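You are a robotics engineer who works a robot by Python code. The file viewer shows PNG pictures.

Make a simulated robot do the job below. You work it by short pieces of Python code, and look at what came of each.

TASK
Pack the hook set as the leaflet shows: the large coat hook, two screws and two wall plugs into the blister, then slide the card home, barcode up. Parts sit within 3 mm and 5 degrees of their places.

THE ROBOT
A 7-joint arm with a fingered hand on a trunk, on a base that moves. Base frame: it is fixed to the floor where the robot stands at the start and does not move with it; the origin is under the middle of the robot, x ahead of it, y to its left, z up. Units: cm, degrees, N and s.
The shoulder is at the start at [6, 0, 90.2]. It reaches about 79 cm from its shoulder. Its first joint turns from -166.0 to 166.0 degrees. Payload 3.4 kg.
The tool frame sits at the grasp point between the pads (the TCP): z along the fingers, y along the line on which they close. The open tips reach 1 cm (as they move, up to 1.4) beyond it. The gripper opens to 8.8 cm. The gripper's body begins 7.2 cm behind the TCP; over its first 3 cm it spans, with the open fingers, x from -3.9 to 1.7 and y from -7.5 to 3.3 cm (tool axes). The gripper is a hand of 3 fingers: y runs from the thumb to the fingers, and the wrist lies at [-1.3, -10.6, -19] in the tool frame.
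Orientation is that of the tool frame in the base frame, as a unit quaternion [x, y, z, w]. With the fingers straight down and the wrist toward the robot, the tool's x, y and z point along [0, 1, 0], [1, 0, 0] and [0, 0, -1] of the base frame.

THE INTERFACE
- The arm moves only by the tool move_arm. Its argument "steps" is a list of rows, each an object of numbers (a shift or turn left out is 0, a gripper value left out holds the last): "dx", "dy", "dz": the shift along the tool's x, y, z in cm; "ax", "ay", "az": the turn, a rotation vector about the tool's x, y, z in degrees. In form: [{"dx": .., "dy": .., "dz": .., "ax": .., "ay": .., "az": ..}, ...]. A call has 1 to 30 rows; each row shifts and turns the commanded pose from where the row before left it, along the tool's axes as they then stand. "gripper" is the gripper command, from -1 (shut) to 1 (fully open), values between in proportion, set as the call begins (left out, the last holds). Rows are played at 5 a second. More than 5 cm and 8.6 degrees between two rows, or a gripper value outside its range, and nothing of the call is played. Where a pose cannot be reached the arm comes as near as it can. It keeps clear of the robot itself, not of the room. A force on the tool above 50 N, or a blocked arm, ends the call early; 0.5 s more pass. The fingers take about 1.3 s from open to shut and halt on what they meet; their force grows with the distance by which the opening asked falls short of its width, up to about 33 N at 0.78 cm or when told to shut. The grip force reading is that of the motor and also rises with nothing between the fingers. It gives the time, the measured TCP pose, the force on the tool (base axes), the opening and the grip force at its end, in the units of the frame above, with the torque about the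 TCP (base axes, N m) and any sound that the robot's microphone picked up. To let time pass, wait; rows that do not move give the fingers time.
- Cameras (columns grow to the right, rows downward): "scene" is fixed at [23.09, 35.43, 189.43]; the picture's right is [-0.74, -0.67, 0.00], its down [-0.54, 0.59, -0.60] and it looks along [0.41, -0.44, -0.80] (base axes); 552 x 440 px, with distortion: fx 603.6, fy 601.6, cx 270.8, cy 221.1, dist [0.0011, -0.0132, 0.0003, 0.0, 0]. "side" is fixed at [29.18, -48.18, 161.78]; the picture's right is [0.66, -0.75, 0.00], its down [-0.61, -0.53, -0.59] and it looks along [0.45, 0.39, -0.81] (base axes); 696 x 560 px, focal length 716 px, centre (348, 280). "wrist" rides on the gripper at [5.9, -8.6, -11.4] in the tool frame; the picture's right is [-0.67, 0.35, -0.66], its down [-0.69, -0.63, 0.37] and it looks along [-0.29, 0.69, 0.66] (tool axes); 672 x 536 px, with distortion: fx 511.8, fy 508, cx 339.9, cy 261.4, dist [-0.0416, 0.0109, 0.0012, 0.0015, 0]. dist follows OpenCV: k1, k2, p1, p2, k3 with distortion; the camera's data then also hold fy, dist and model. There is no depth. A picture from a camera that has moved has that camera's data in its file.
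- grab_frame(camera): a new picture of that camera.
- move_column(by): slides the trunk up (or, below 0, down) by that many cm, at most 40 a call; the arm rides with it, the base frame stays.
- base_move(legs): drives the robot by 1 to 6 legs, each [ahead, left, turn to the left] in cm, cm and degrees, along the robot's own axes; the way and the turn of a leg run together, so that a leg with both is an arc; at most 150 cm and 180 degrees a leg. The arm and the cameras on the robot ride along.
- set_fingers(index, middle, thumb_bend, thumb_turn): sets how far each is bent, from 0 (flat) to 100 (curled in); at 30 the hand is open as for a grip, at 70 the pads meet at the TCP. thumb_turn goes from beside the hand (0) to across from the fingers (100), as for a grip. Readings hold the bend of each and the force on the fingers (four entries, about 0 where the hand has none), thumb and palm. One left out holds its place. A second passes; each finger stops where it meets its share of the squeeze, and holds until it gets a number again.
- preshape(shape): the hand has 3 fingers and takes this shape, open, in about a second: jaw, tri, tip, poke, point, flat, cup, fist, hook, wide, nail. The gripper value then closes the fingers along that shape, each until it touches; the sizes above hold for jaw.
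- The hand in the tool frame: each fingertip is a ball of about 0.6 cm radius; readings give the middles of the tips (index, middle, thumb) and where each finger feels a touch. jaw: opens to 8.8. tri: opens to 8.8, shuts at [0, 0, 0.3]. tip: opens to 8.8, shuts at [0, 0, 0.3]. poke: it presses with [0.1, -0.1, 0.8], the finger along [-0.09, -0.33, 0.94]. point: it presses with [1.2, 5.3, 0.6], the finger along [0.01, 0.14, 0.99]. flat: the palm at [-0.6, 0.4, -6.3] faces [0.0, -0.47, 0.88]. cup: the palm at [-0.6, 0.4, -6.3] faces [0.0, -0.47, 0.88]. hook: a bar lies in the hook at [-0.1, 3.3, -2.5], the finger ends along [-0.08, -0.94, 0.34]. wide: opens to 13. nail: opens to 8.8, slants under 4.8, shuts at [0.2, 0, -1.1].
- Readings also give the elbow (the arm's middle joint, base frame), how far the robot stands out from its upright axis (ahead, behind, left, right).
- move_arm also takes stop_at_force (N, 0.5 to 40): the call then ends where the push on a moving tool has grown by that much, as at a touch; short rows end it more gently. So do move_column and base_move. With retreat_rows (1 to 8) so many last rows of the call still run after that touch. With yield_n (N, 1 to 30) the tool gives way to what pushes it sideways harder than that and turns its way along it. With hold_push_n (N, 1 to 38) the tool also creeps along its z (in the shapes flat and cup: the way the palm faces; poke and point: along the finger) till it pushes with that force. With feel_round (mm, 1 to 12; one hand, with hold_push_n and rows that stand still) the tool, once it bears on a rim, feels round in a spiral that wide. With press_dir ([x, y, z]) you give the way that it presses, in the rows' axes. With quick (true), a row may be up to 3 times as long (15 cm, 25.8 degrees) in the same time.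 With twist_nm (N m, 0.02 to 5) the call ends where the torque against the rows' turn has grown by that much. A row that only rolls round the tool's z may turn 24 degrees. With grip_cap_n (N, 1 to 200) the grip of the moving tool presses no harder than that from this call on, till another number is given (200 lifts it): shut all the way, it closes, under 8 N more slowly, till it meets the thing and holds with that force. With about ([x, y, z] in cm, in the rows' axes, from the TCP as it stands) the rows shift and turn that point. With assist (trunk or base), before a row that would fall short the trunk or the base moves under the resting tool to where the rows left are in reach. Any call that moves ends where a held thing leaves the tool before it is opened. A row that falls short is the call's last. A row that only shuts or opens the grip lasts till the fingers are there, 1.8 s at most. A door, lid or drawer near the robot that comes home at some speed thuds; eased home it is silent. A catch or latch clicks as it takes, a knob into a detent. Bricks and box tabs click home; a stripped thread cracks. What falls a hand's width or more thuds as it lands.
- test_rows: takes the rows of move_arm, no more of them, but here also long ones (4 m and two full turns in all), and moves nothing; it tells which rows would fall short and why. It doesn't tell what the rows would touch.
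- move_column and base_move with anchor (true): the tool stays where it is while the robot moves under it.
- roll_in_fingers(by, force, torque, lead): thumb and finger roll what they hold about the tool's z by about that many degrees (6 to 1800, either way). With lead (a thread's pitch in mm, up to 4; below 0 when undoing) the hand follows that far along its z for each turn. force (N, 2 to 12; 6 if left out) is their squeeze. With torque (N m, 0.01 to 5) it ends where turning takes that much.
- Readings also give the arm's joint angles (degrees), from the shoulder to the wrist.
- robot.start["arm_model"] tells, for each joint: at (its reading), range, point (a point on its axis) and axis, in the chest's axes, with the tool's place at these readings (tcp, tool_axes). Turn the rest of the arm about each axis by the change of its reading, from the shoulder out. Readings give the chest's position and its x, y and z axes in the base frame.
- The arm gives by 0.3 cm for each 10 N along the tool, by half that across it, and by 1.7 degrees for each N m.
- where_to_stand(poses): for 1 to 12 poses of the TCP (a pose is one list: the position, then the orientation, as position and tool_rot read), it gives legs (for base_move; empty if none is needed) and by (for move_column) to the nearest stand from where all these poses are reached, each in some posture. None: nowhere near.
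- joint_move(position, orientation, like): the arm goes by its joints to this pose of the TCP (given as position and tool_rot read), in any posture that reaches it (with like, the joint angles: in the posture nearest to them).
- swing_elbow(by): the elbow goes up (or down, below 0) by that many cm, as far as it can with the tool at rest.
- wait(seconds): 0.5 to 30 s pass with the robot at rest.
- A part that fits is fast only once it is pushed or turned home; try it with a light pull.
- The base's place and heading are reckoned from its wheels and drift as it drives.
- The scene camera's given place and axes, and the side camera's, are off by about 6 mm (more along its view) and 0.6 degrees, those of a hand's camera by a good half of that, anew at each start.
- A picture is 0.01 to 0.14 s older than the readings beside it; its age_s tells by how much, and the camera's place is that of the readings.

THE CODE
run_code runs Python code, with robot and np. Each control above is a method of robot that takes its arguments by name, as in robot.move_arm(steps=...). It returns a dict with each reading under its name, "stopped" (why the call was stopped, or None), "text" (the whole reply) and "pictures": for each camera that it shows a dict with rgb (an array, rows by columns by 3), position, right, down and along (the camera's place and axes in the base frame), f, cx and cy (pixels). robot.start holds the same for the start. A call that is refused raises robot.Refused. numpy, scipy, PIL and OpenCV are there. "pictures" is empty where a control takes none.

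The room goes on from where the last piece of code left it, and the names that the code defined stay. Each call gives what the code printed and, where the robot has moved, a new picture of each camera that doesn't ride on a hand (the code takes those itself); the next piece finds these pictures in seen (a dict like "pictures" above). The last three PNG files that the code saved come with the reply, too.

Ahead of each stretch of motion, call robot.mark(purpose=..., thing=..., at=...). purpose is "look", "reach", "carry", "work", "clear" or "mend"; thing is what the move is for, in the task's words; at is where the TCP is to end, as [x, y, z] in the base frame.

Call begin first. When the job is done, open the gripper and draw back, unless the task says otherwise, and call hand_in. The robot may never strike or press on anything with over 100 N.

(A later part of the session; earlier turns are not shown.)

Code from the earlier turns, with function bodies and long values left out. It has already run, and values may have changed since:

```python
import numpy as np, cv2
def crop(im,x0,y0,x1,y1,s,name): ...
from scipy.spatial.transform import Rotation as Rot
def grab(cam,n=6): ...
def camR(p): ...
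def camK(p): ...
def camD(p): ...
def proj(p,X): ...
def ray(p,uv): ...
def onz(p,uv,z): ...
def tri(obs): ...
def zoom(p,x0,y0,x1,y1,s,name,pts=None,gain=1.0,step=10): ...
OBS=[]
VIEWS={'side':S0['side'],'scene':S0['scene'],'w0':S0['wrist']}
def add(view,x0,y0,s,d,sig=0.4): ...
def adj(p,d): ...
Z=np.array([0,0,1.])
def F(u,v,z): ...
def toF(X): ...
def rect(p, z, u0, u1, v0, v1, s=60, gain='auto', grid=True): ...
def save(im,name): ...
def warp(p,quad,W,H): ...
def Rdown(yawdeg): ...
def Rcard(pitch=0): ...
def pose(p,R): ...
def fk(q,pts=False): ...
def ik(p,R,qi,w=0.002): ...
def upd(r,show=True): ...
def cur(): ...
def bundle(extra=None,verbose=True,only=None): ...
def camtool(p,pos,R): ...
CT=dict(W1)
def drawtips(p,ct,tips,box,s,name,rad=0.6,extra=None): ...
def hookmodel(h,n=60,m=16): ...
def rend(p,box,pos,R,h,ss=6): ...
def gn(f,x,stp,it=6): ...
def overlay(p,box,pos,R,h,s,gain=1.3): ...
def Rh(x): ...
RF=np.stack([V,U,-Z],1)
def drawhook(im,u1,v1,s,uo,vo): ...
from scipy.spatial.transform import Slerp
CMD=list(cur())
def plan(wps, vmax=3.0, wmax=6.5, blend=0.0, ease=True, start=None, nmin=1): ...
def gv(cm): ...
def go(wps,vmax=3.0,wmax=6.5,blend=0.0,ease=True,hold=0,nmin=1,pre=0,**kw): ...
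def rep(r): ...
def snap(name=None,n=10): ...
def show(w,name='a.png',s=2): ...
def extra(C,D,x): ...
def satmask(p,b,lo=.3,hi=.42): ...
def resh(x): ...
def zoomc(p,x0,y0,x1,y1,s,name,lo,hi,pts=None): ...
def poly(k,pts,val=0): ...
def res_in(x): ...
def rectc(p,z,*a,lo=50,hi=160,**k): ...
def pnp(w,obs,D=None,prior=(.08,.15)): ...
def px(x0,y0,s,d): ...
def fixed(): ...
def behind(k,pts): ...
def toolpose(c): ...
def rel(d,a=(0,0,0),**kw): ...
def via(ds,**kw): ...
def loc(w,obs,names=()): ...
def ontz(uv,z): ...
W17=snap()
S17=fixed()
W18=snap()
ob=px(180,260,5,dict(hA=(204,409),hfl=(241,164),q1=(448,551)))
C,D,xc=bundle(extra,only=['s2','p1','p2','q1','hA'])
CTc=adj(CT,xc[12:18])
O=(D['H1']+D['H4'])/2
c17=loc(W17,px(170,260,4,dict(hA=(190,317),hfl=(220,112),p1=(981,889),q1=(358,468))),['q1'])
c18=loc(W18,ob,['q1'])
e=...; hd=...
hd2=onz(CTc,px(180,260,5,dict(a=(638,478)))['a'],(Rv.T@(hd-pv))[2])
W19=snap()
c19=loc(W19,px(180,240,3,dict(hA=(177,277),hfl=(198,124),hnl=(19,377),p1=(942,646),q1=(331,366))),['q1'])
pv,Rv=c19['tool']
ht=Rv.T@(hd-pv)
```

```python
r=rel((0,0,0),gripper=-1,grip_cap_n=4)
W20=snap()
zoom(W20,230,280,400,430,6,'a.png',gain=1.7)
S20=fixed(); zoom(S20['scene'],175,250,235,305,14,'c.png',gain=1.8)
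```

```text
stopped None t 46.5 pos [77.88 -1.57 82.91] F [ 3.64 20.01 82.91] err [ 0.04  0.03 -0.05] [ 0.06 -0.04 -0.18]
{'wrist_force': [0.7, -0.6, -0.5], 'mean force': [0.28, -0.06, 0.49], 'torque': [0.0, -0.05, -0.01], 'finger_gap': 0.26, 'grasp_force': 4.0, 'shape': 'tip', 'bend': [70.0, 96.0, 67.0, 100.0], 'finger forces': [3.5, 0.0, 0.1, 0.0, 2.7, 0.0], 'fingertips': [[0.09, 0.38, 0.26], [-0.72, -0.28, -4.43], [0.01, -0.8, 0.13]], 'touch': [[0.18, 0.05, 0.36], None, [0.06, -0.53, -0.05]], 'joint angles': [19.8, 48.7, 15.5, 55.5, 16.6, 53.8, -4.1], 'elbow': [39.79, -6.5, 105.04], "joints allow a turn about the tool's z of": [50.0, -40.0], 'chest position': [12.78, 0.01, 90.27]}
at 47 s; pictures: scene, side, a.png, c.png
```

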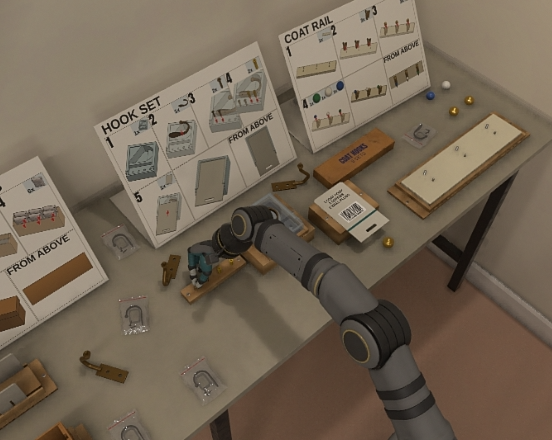

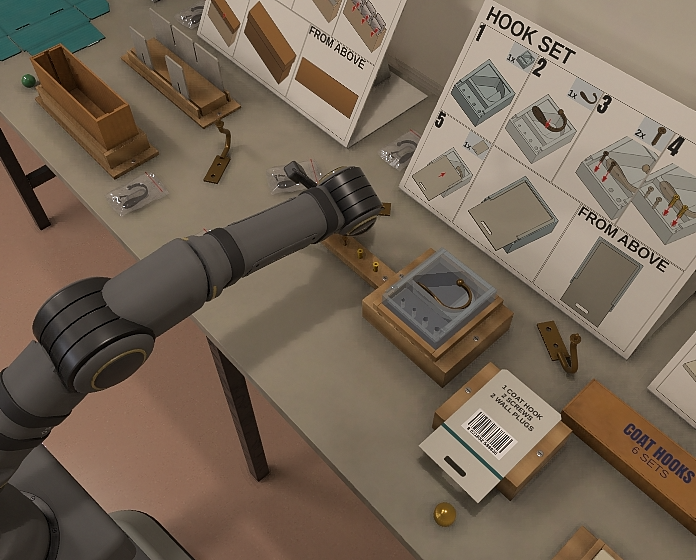

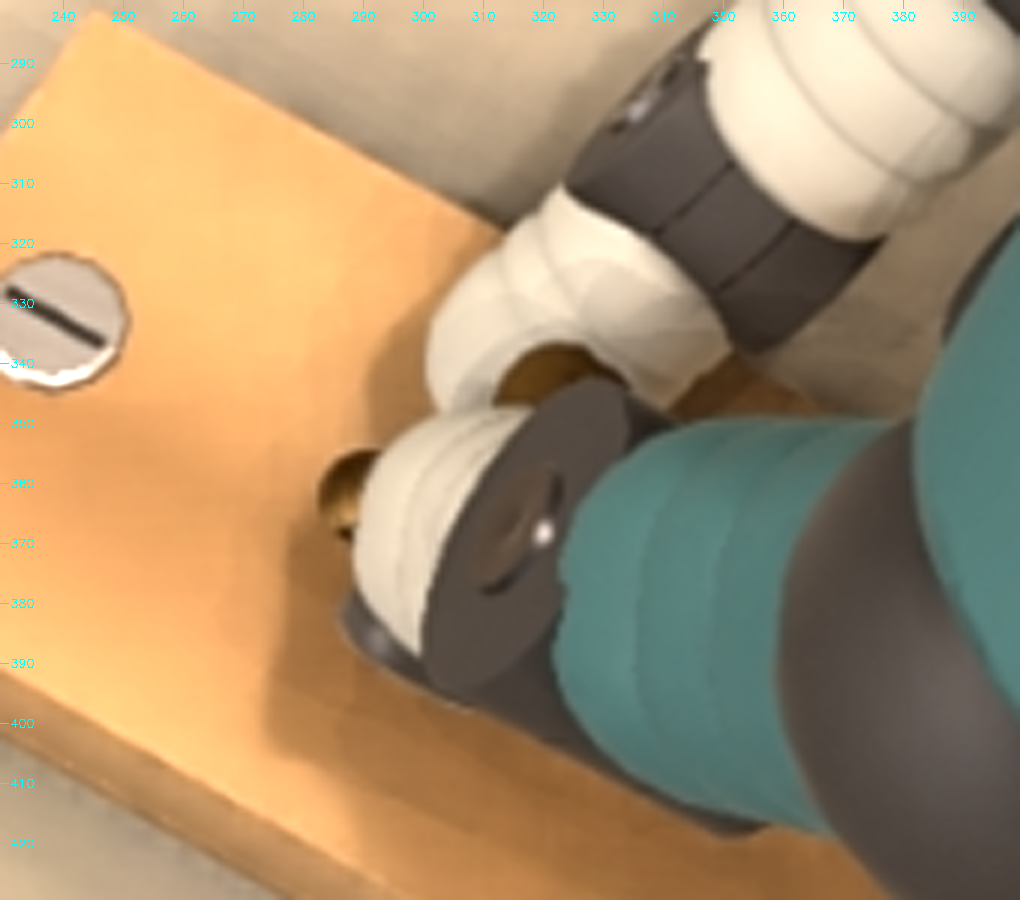

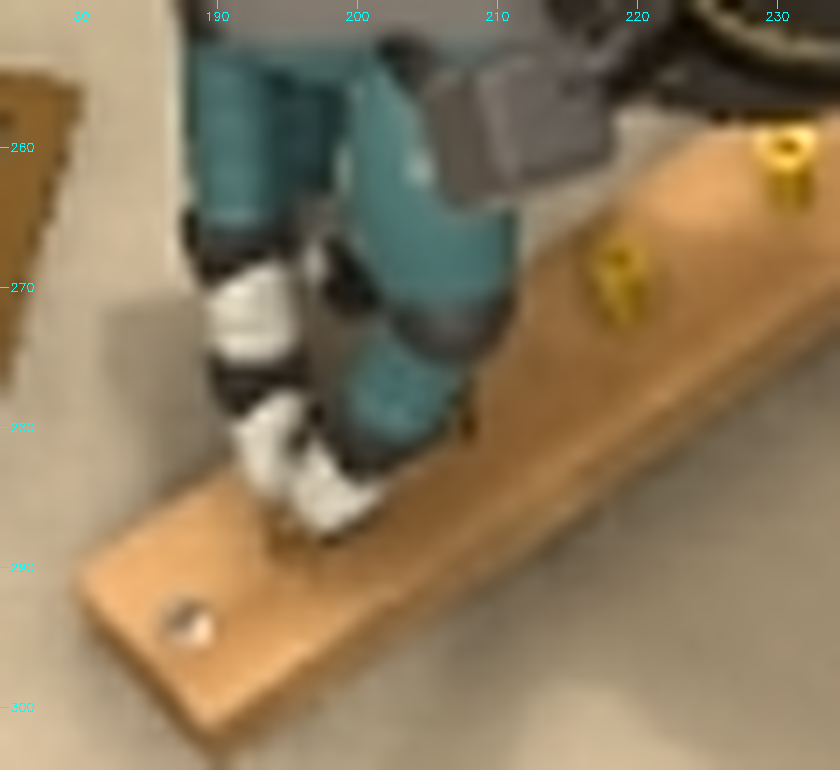

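```python
robot.mark(purpose='carry',thing='first screw',at=[float(a) for a in F(0,2.98,87.3)])
r=rel((0,0,-1.3),vmax=.5)
W21=snap(n=4)
zoom(W21,230,280,400,430,6,'a.png',gain=1.7)
S21=fixed(); zoom(S21['scene'],175,245,235,300,14,'c.png',gain=1.8)
```

```text
stopped None t 47.8 pos [77.88 -2.31 84.24] F [ 3.72 19.27 84.24] err [-0.21 -0.14  0.2 ] [0. 0. 0.]
{'wrist_force': [0.0, -0.4, 0.1], 'torque': [-0.02, 0.05, -0.02], 'finger_gap': 0.24, 'grasp_force': 4.0, 'shape': 'tip', 'bend': [71.0, 98.0, 68.0, 100.0], 'finger forces': [2.8, 0.0, 0.0, 0.0, 2.8, 0.0], 'fingertips': [[0.18, 0.32, 0.34], [-0.67, -0.28, -4.56], [0.01, -0.8, 0.13]], 'touch': [[0.05, 0.04, 0.22], None, [0.02, -0.48, 0.08]], 'joint angles': [20.0, 48.9, 15.2, 52.8, 16.4, 56.4, -3.6], 'elbow': [39.53, -6.67, 104.85], "joints allow a turn about the tool's z of": [40.0, -40.0], 'chest position': [12.77, 0.01, 90.27]}
at 48 s; pictures: scene, side, a.png, c.png
```

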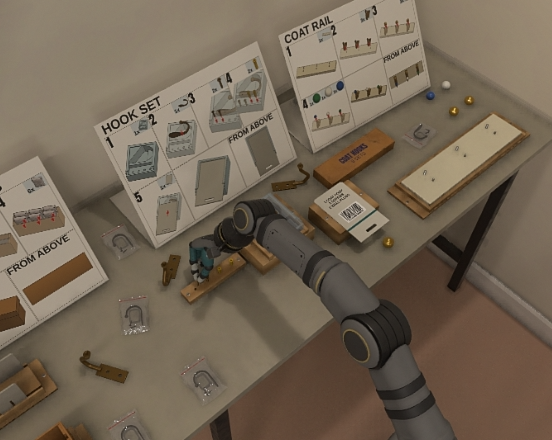

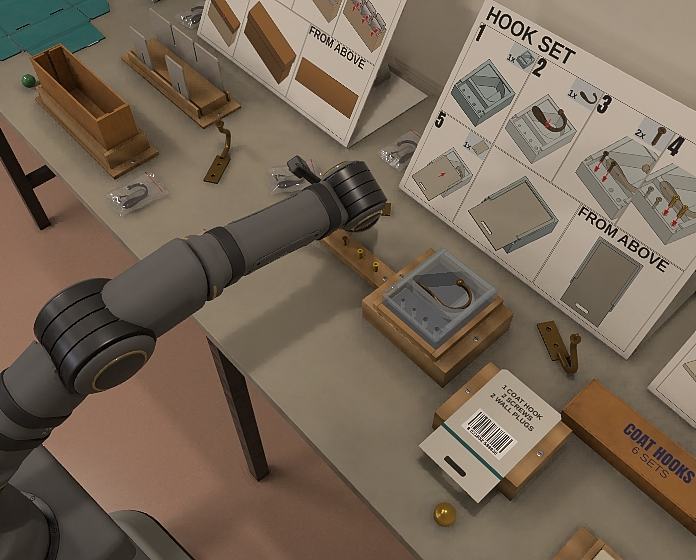

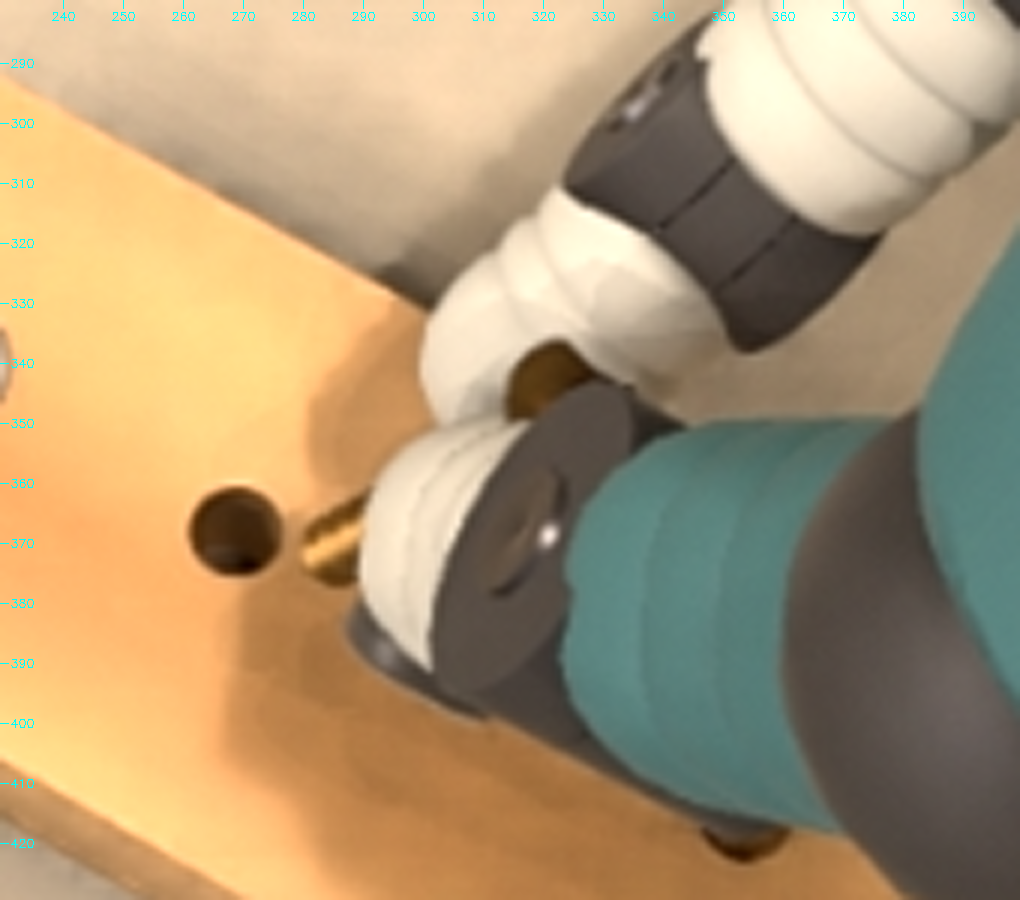

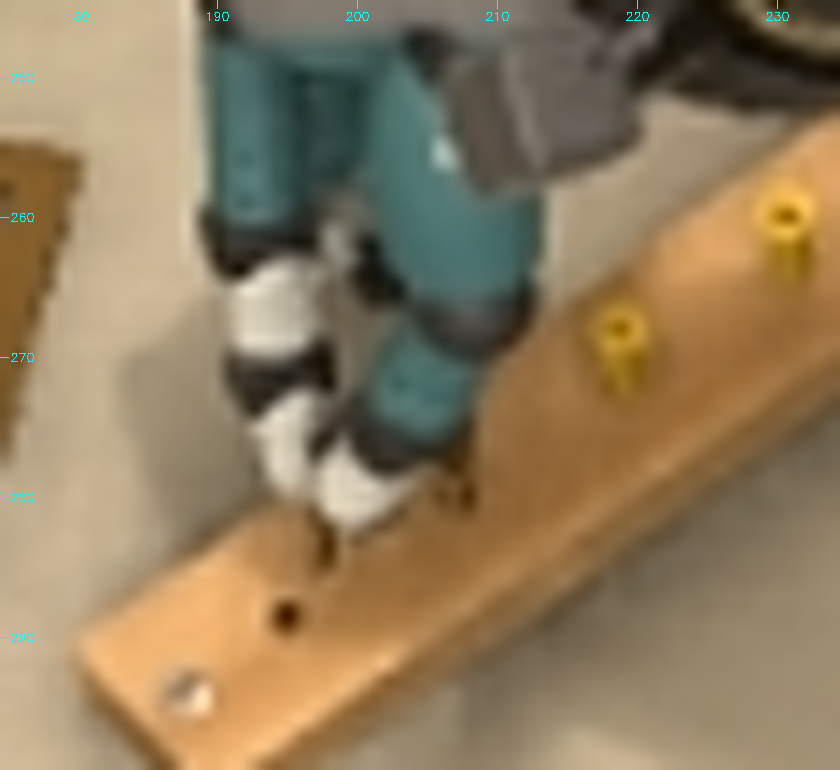

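```python
CMD[:]=cur(); p0,R0_=cur()
Rm=lambda t:Slerp([0,1],Rot.from_matrix([R0_,RF]))(t).as_matrix()
hov=F(0.3,2.95,89.6)
r=go([(p0+[0,-1,3.2],Rm(.2)),(F(2.3,12,90.8),Rm(.6)),(F(.6,5,90.8),RF),(hov,RF)],vmax=1.8,wmax=4,blend=1.5,hold=1)
W22=snap(n=6); S22=fixed()
zoom(W22,100,200,450,536,4,'a.png',gain=1.7)
zoom(S22['side'],375,255,445,325,14,'b.png',gain=1.6)
zoom(S22['scene'],245,205,300,255,14,'c.png',gain=1.8)
```

```text
stopped None t 50.9 pos [ 72.76 -18.03  89.43] F [ 0.24  3.11 89.43] err [-0.04  0.17 -0.17] [-0.15  0.17  0.15]
{'wrist_force': [0.2, -0.4, 0.4], 'torque': [-0.02, 0.0, 0.0], 'finger_gap': 0.11, 'grasp_force': 4.0, 'shape': 'tip', 'bend': [70.0, 98.0, 68.0, 100.0], 'finger forces': [2.8, 0.0, 0.0, 0.0, 3.0, 0.1], 'fingertips': [[0.13, 0.34, 0.29], [-0.66, -0.17, -4.63], [0.1, -0.73, 0.23]], 'touch': [[0.08, 0.0, 0.11], None, [0.07, -0.55, 0.05]], 'joint angles': [28.9, 30.2, 9.0, 71.2, 7.9, 43.6, -20.9], 'elbow': [33.32, -7.2, 111.11], "joints allow a turn about the tool's z of": [90.0, -50.0], 'chest position': [12.76, -0.0, 90.27]}
at 51 s; pictures: scene, side, a.png, b.png, c.png
```

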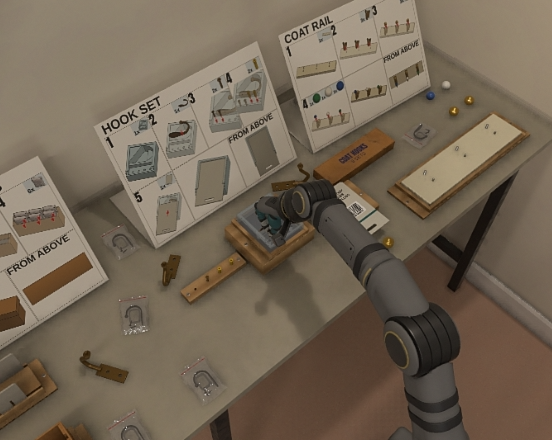

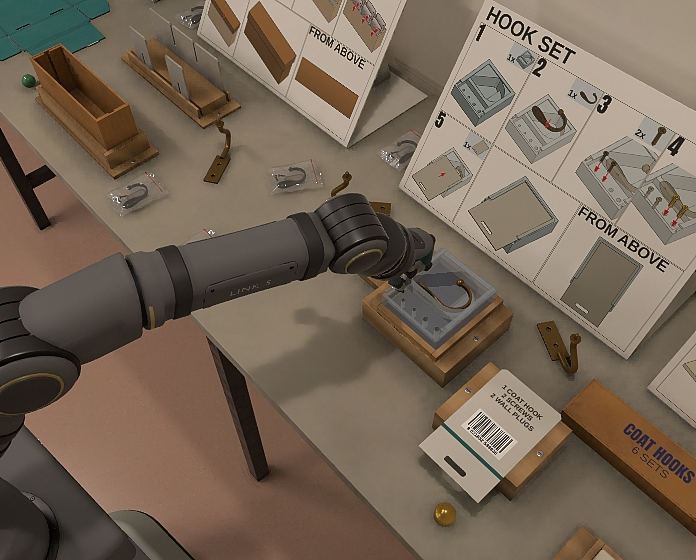

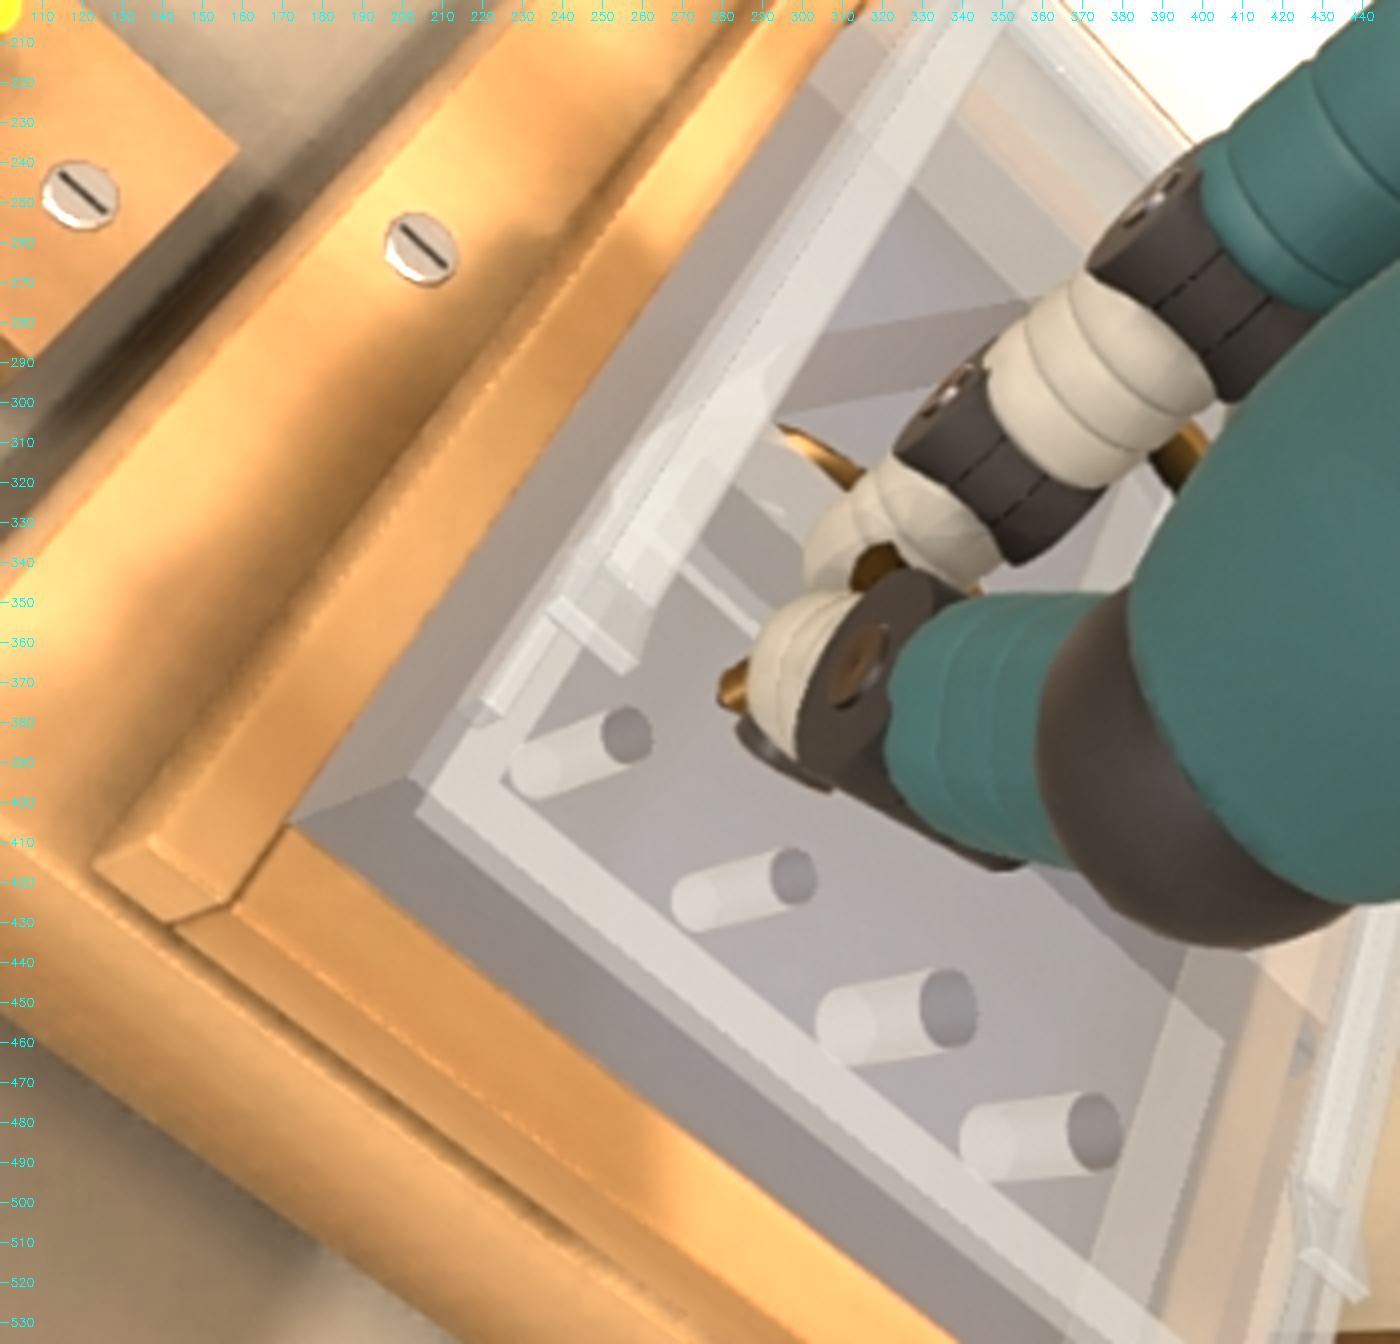

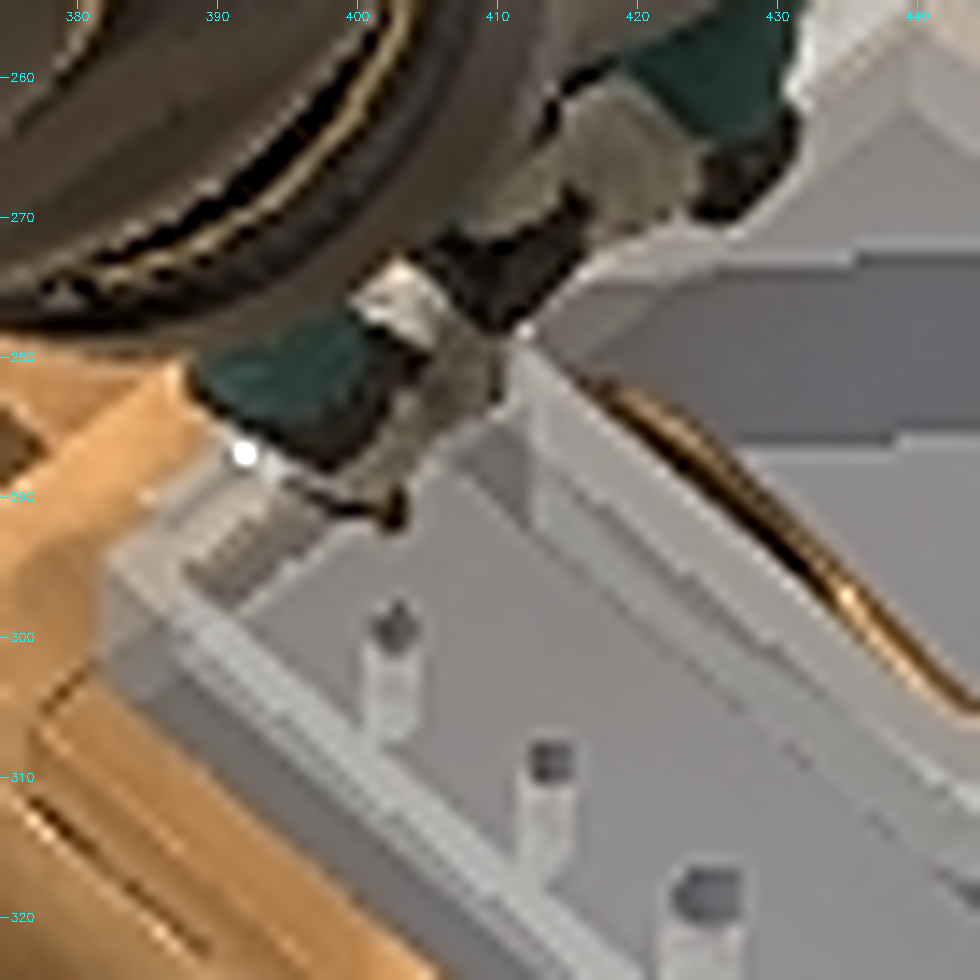

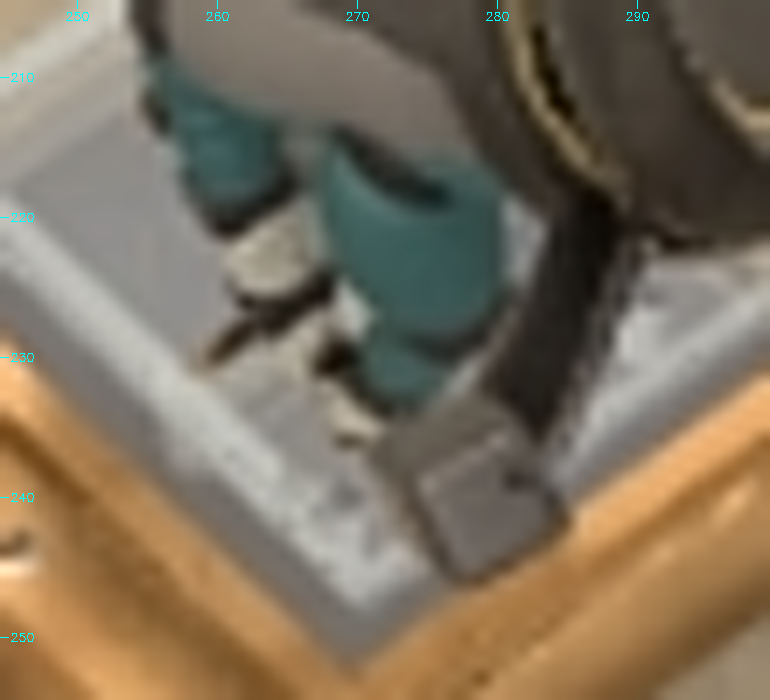

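```python
VIEWS['w22']=W22
add('w22',100,200,4,dict(hB=(82,192),bL=(423,247),hfr=(241,150),G1=(627,735),G2=(794,875),G3=(948,1007),G4=(1096,1131)))
add('side',375,255,14,dict(G1=(396,628),G2=(551,761),G3=(708,893)))
add('side',375,230,9,dict(G4=(558,890)))
C,D,xc=bundle(extra,only=['G1','G2','G3','G4','H1'])
CTc=adj(CT,xc[12:18]); O=(D['H1']+D['H4'])/2; O[2]=0
print([toF(D[k]).round(2) for k in('G1','G2','G3','G4')])
c22=C['w22']; pv,Rv=toolpose(c22); print('tool',toF(pv).round(2),np.degrees(Rot.from_matrix(RF.T@Rv).as_rotvec()).round(2))
S22['side'].update({a:C['side'][a] for a in('position','right','down','along')})
tp,e=tri([(c22,(284,372.3)),(S22['side'],(402.3,291.0))]); print('tip',toF(tp).round(2),e,(Rv.T@(tp-pv)).round(2))
def circ(c,ax,r,n=24):
    ax=np.array(ax,float); ax/=np.linalg.norm(ax); e1=np.cross(ax,[1,0,0.]); e1/=np.linalg.norm(e1); e2=np.cross(ax,e1)
    return [np.array(c)+r*(np.cos(a)*e1+np.sin(a)*e2) for a in np.linspace(0,2*np.pi,n,endpoint=False)]
tt=Rv.T@(tp-pv); ht=np.array([.22,-.15,-.36]); ax=tt-ht
pts=list(proj(CTc,circ(ht,ax,.38)+circ(tt,ax,.18,12)))+list(proj(c22,circ(D['G1'],Z,.25)+circ(D['G2'],Z,.25)+circ(D['G3'],Z,.35)+circ(D['G1']-Z*1.3,Z,.25)+circ(D['G2']-Z*1.3,Z,.25)))
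zoom(W22,220,320,350,440,10,'a.png',gain=1.7,pts=pts)
```

```text
[[-0.22  0.29 -0.14  0.01  0.56 -0.08]
 [-0.03 -0.   -0.98 -0.08  0.01  0.51]
 [-0.07  0.21  0.31  0.12 -0.06 -0.54]
 [ 0.09  0.11 -0.15 -0.07 -0.08 -0.09]
 [ 0.02  0.04  0.03  0.04 -0.02  0.03]
 [ 0.03 -0.06 -0.03 -0.05 -0.02 -0.05]
 [-0.04  0.03  0.01  0.01  0.04  0.05]
 [ 0.08  0.03  0.03  0.06 -0.01  0.02]
 [-0.06 -0.09  0.01 -0.03  0.01 -0.06]
 [ 0.09 -0.12 -0.06 -0.06  0.    0.03]
 [-0.14  0.02  0.05  0.03  0.01 -0.03]
 [-0.05  0.01 -0.01 -0.01 -0.01 -0.06]
 [-0.01  0.04  0.04  0.03  0.03 -0.  ]
 [ 0.01  0.1  -0.    0.06 -0.05 -0.03]
 [ 0.06 -0.04 -0.08 -0.03 -0.01  0.04]] 57.577926164813476
G1 [ 72.5  -18.14  85.85] [('w7', [-0.2, -0.1]), ('w6', [0.1, -0.0]), ('w8', [-0.1, 0.2]), ('w22', [0.1, -0.1]), ('side', [0.1, 0.2])]
G2 [ 72.28 -20.11  85.88] [('w7', [0.1, 0.1]), ('w6', [0.1, -0.1]), ('w8', [-0.1, -0.1]), ('w22', [-0.0, 0.1]), ('side', [-0.0, 0.0])]
G3 [ 72.07 -22.09  85.88] [('w7', [-0.2, -0.0]), ('w6', [0.1, 0.1]), ('w8', [-0.1, -0.3]), ('w22', [0.2, 0.1]), ('side', [-0.0, 0.2])]
G4 [ 71.85 -24.08  85.88] [('w22', [-0.0, 0.0]), ('side', [0.1, -0.1])]
H1 [ 72.51 -18.12  85.94] [('side', [0.0, -0.1]), ('scene', [0.1, 0.4]), ('w1', [0.1, 0.1]), ('w4', [-0.1, -0.0]), ('w5', [0.1, -0.1])]
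[array([ 0.  ,  2.98, 85.85]), array([-2.000e-02,  1.000e+00,  8.588e+01]), array([-3.000e-02, -9.900e-01,  8.588e+01]), array([-4.000e-02, -2.990e+00,  8.588e+01])]
tool [ 0.26  3.05 89.37] [ 0.14 -0.15 -0.09]
tip [-0.13  3.11 87.72] [array([ 0.5, -0.7]), array([-0.1,  0.2])] [ 0.06 -0.39  1.65]
at 51 s; pictures: a.png
```

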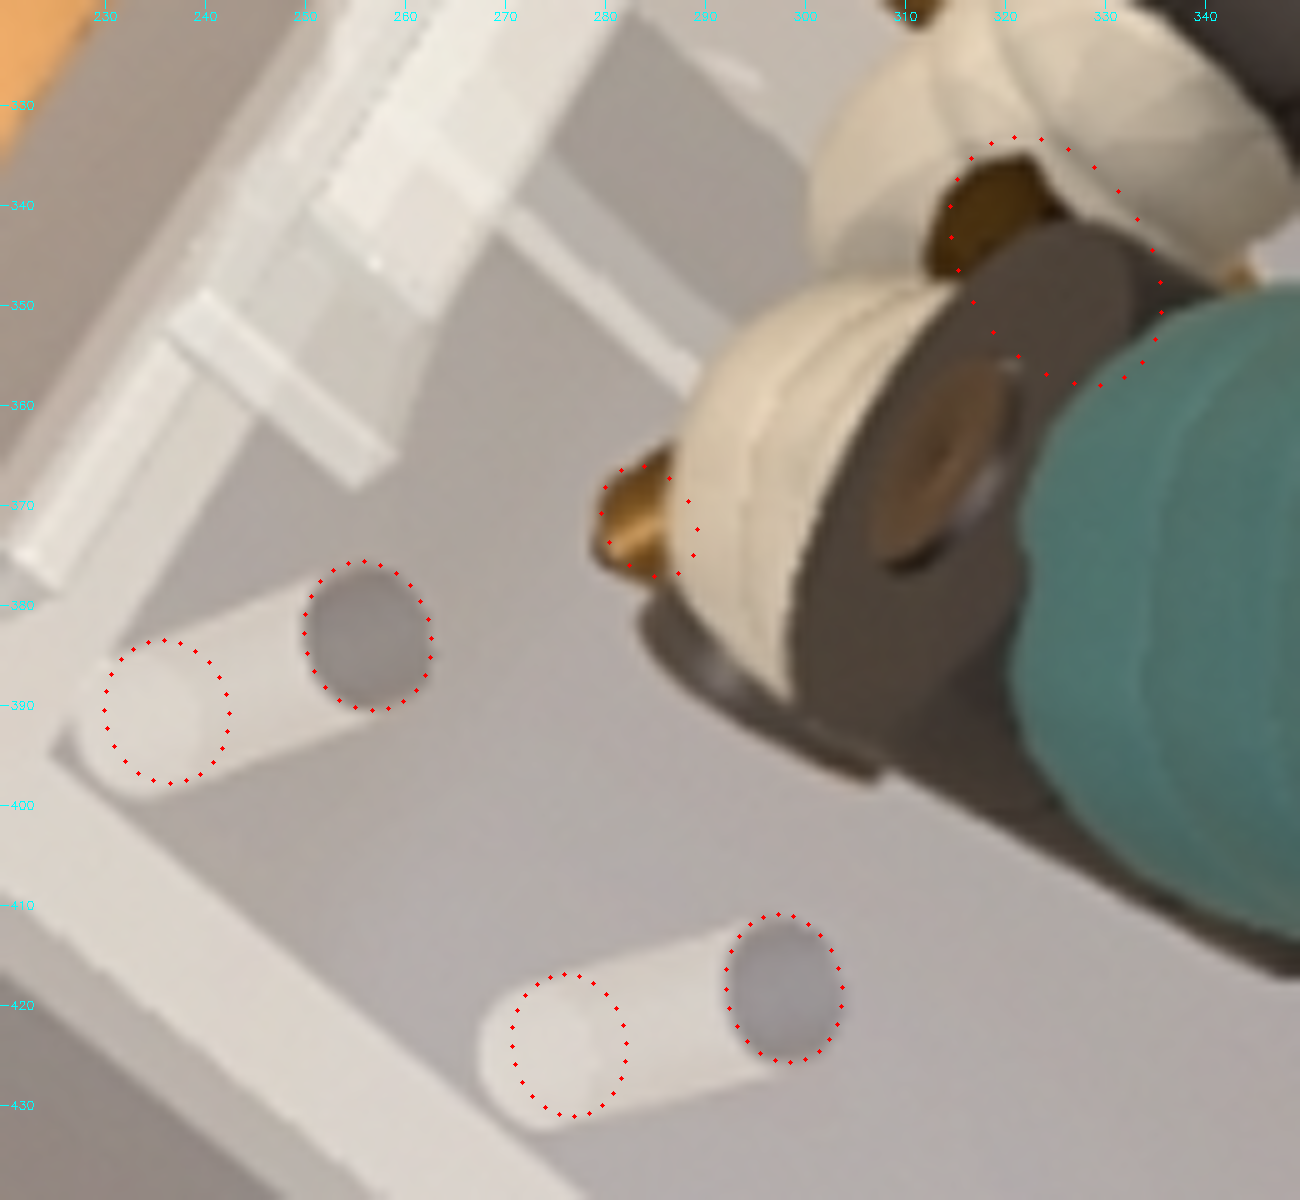

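```python
def goto_point(c,ptool,target,Rdes=None,via_up=None,**kw):
    # move so that tool point ptool comes to world target, using the vision pose of camera c
    pv,Rv=toolpose(c); Rd=Rv if Rdes is None else Rdes
    pd=target-Rd@ptool
    d=Rv.T@(pd-pv); dR=Rv.T@Rd
    CMD[:]=cur(); p,R=CMD
    wps=[(p+R@d,R@dR)]
    if via_up: wps=[(p+R@d+Z*via_up,R@dR)]+wps
    print('shift',d.round(2),'turn',np.degrees(Rot.from_matrix(dR).as_rotvec()).round(1))
    return go(wps,**kw)
def upright(dirtool,frac=1.0,R=None):
    R=RF if R is None else R
    d=np.array(dirtool,float); d/=np.linalg.norm(d); rv=np.cross(d,[0,0,1.]); rv=rv/np.linalg.norm(rv)*np.arccos(d[2])*frac
    return R@Rot.from_rotvec(rv).as_matrix()
pt=np.array([.04,-.41,1.92]); Rd=upright([-.055,-.095,1])
r=goto_point(c22,pt,D['G1']+Z*.35,Rd,via_up=.6,vmax=.6,wmax=2.5,blend=.5,hold=2)
W23=snap(n=6); S23=fixed()
zoom(W23,100,180,450,536,4,'a.png',gain=1.7)
zoom(S23['side'],375,255,445,325,14,'b.png',gain=1.6)
zoom(W23,240,320,340,420,10,'c.png',gain=1.7)
```

```text
shift [-0.22 -0.03  1.23] turn [-5.6  3.3  0.1]
stopped None t 52.5 pos [ 72.87 -18.32  88.29] F [ 0.38  2.84 88.29] err [ 0.17 -0.07  0.08] [-0.01 -0.04  0.16]
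{'wrist_force': [-0.4, 1.6, -0.6], 'mean force': [0.4, 0.03, -0.12], 'torque': [0.02, -0.02, 0.04], 'finger_gap': 0.07, 'grasp_force': 4.0, 'shape': 'tip', 'bend': [70.0, 98.0, 68.0, 100.0], 'finger forces': [2.8, 0.0, 0.0, 0.0, 2.9, 0.0], 'fingertips': [[0.13, 0.34, 0.29], [-0.66, -0.17, -4.63], [-0.01, -0.74, 0.19]], 'touch': [[0.06, 0.03, 0.07], None, [0.08, -0.52, 0.07]], 'joint angles': [35.0, 28.1, 13.9, 79.2, 15.8, 34.4, -28.3], 'elbow': [31.47, -8.08, 111.55], "joints allow a turn about the tool's z of": [100.0, -60.0], 'chest position': [12.75, -0.0, 90.27]}
at 52 s; pictures: scene, side, a.png, b.png, c.png
```

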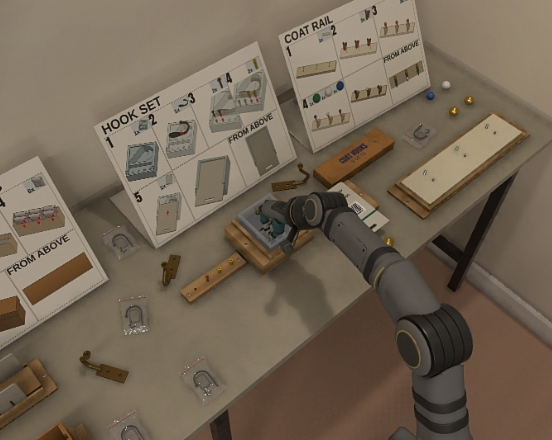

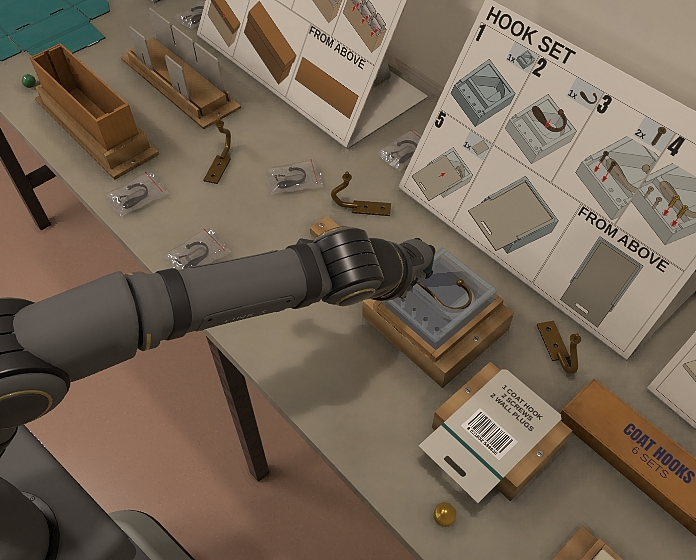

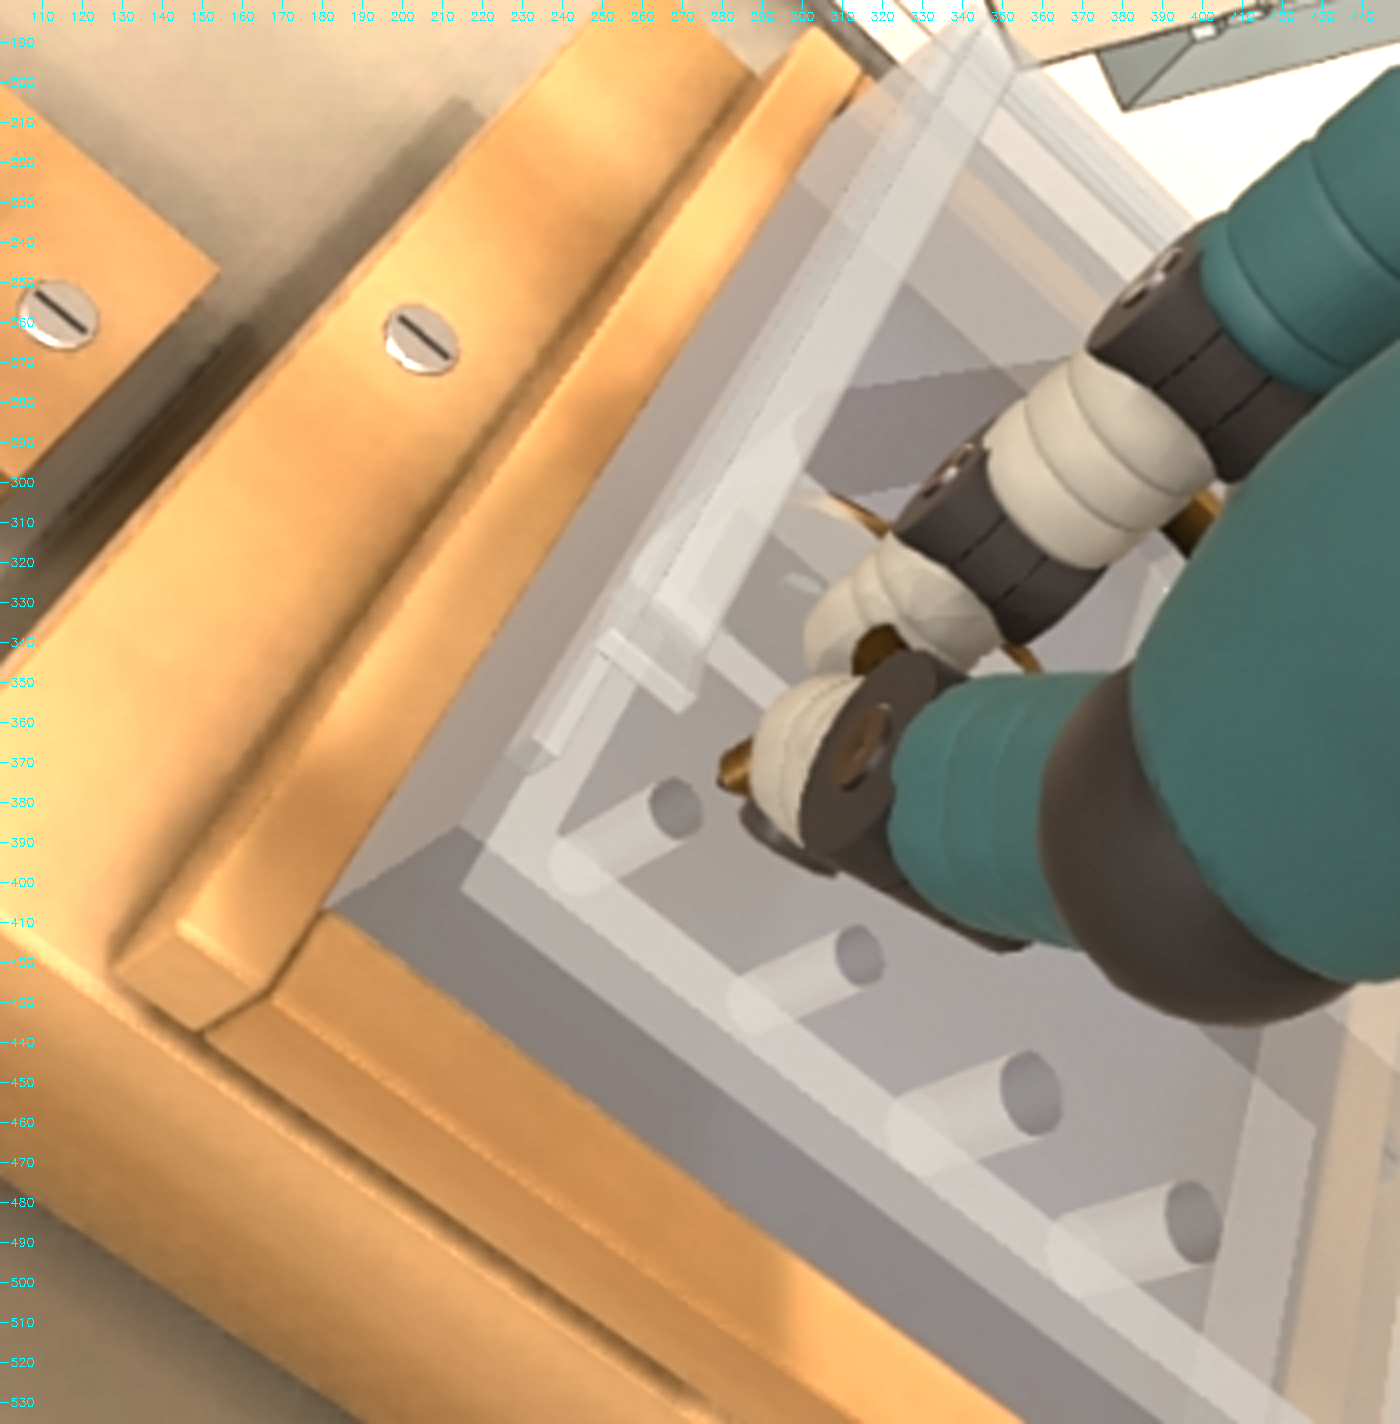

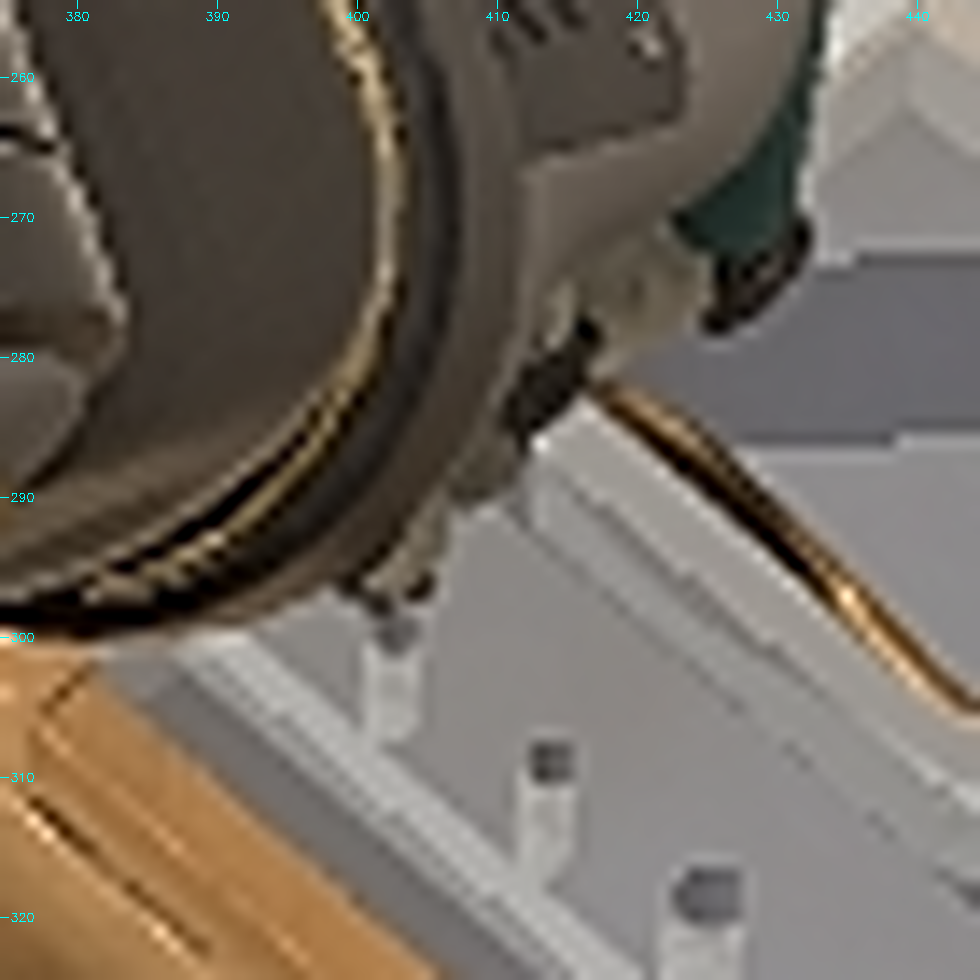

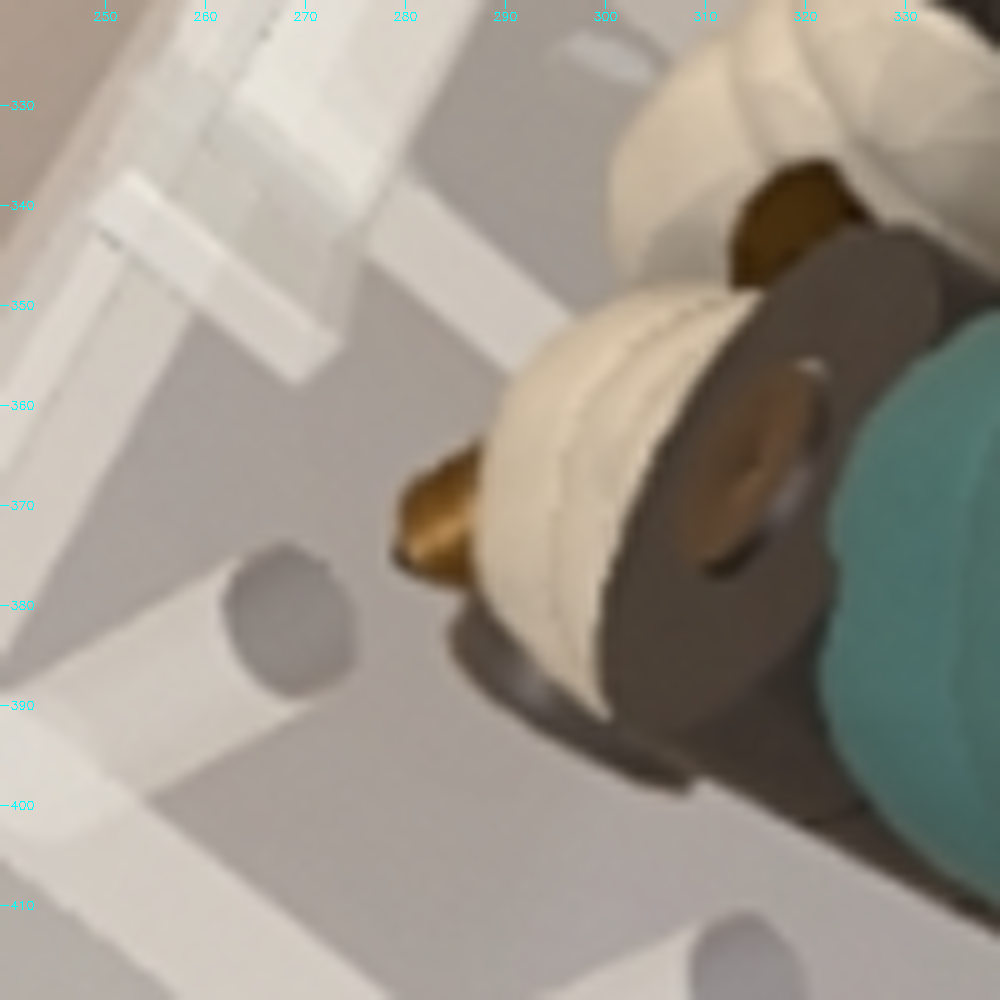

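```python
c23=loc(W23,px(100,180,4,dict(hB=(62,312),bL=(424,338),hfr=(221,270),G1=(676,808),G2=(860,955),G3=(1030,1093),G4=(1194,1221))),['G1'])
pv,Rv=c23['tool']
print('point',toF(pv+Rv@pt).round(2),'hole',toF(D['G1']).round(2),proj(S23['side'],pv+Rv@pt),proj(S23['side'],pv+Rv@tt),proj(S23['side'],D['G1']),proj(CTc,pt))
tp,e=tri([(c23,(284.3,372.3)),(S23['side'],(404.1,296.2))]); print('tip',toF(tp).round(2),e,(Rv.T@(tp-pv)).round(2))
```

```text
pnp [-0.09 -0.04  0.06  0.02  0.03  0.11] [-0.3  0.4 -0.1 -0.   0.5  0.  -0.  -0.1 -0.2 -0.2  0.2 -0.2 -0.   0.3]
vision tool [ 0.33  2.8  88.3 ] [-5.62  3.05 -0.18] read [ 0.38  2.84 88.29]
   G1 [ 0.05 -0.57  2.4 ]
point [ 0.11  2.94 86.35] hole [ 0.    2.98 85.85] [[403.8792515  297.05556806]] [[403.91301658 295.87736434]] [[402.87626134 299.56992113]] [[279.62778851 374.31965046]]
tip [ 0.11  2.92 86.57] [array([-0. ,  0.1]), array([ 0., -0.])] [ 0.03 -0.39  1.7 ]
at 52 s; pictures: none, as the robot has not moved
```

```python
pt=np.array([.03,-.41,1.94])
r=goto_point(c23,pt,F(-.02,2.98,85.40),via_up=.65,vmax=.25,blend=.5,hold=2,stop_at_force=2.5)
W24=snap(n=6)
zoom(W24,100,180,450,536,4,'a.png',gain=1.7)
zoom(W24,240,320,340,420,10,'c.png',gain=1.7)
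```

```text
shift [-0.   -0.22  0.91] turn [0. 0. 0.]
stopped None t 54.2 pos [ 72.55 -18.31  87.41] F [7.000e-02 2.820e+00 8.741e+01] err [-0.19 -0.05  0.05] [-0.  0.  0.]
{'wrist_force': [0.5, 0.4, 0.3], 'mean force': [0.09, 0.04, 0.23], 'torque': [0.02, 0.01, -0.02], 'finger_gap': 0.07, 'grasp_force': 4.1, 'shape': 'tip', 'bend': [70.0, 98.0, 68.0, 100.0], 'finger forces': [2.7, 0.0, 0.0, 0.0, 2.8, 0.0], 'fingertips': [[0.13, 0.34, 0.29], [-0.66, -0.17, -4.63], [-0.01, -0.74, 0.19]], 'touch': [[0.11, -0.03, 0.07], None, [0.1, -0.53, 0.12]], 'joint angles': [35.5, 28.1, 14.2, 80.8, 16.3, 32.9, -29.2], 'elbow': [31.68, -7.98, 111.58], "joints allow a turn about the tool's z of": [100.0, -60.0], 'chest position': [12.75, -0.0, 90.27]}
at 54 s; pictures: scene, side, a.png, c.png
```

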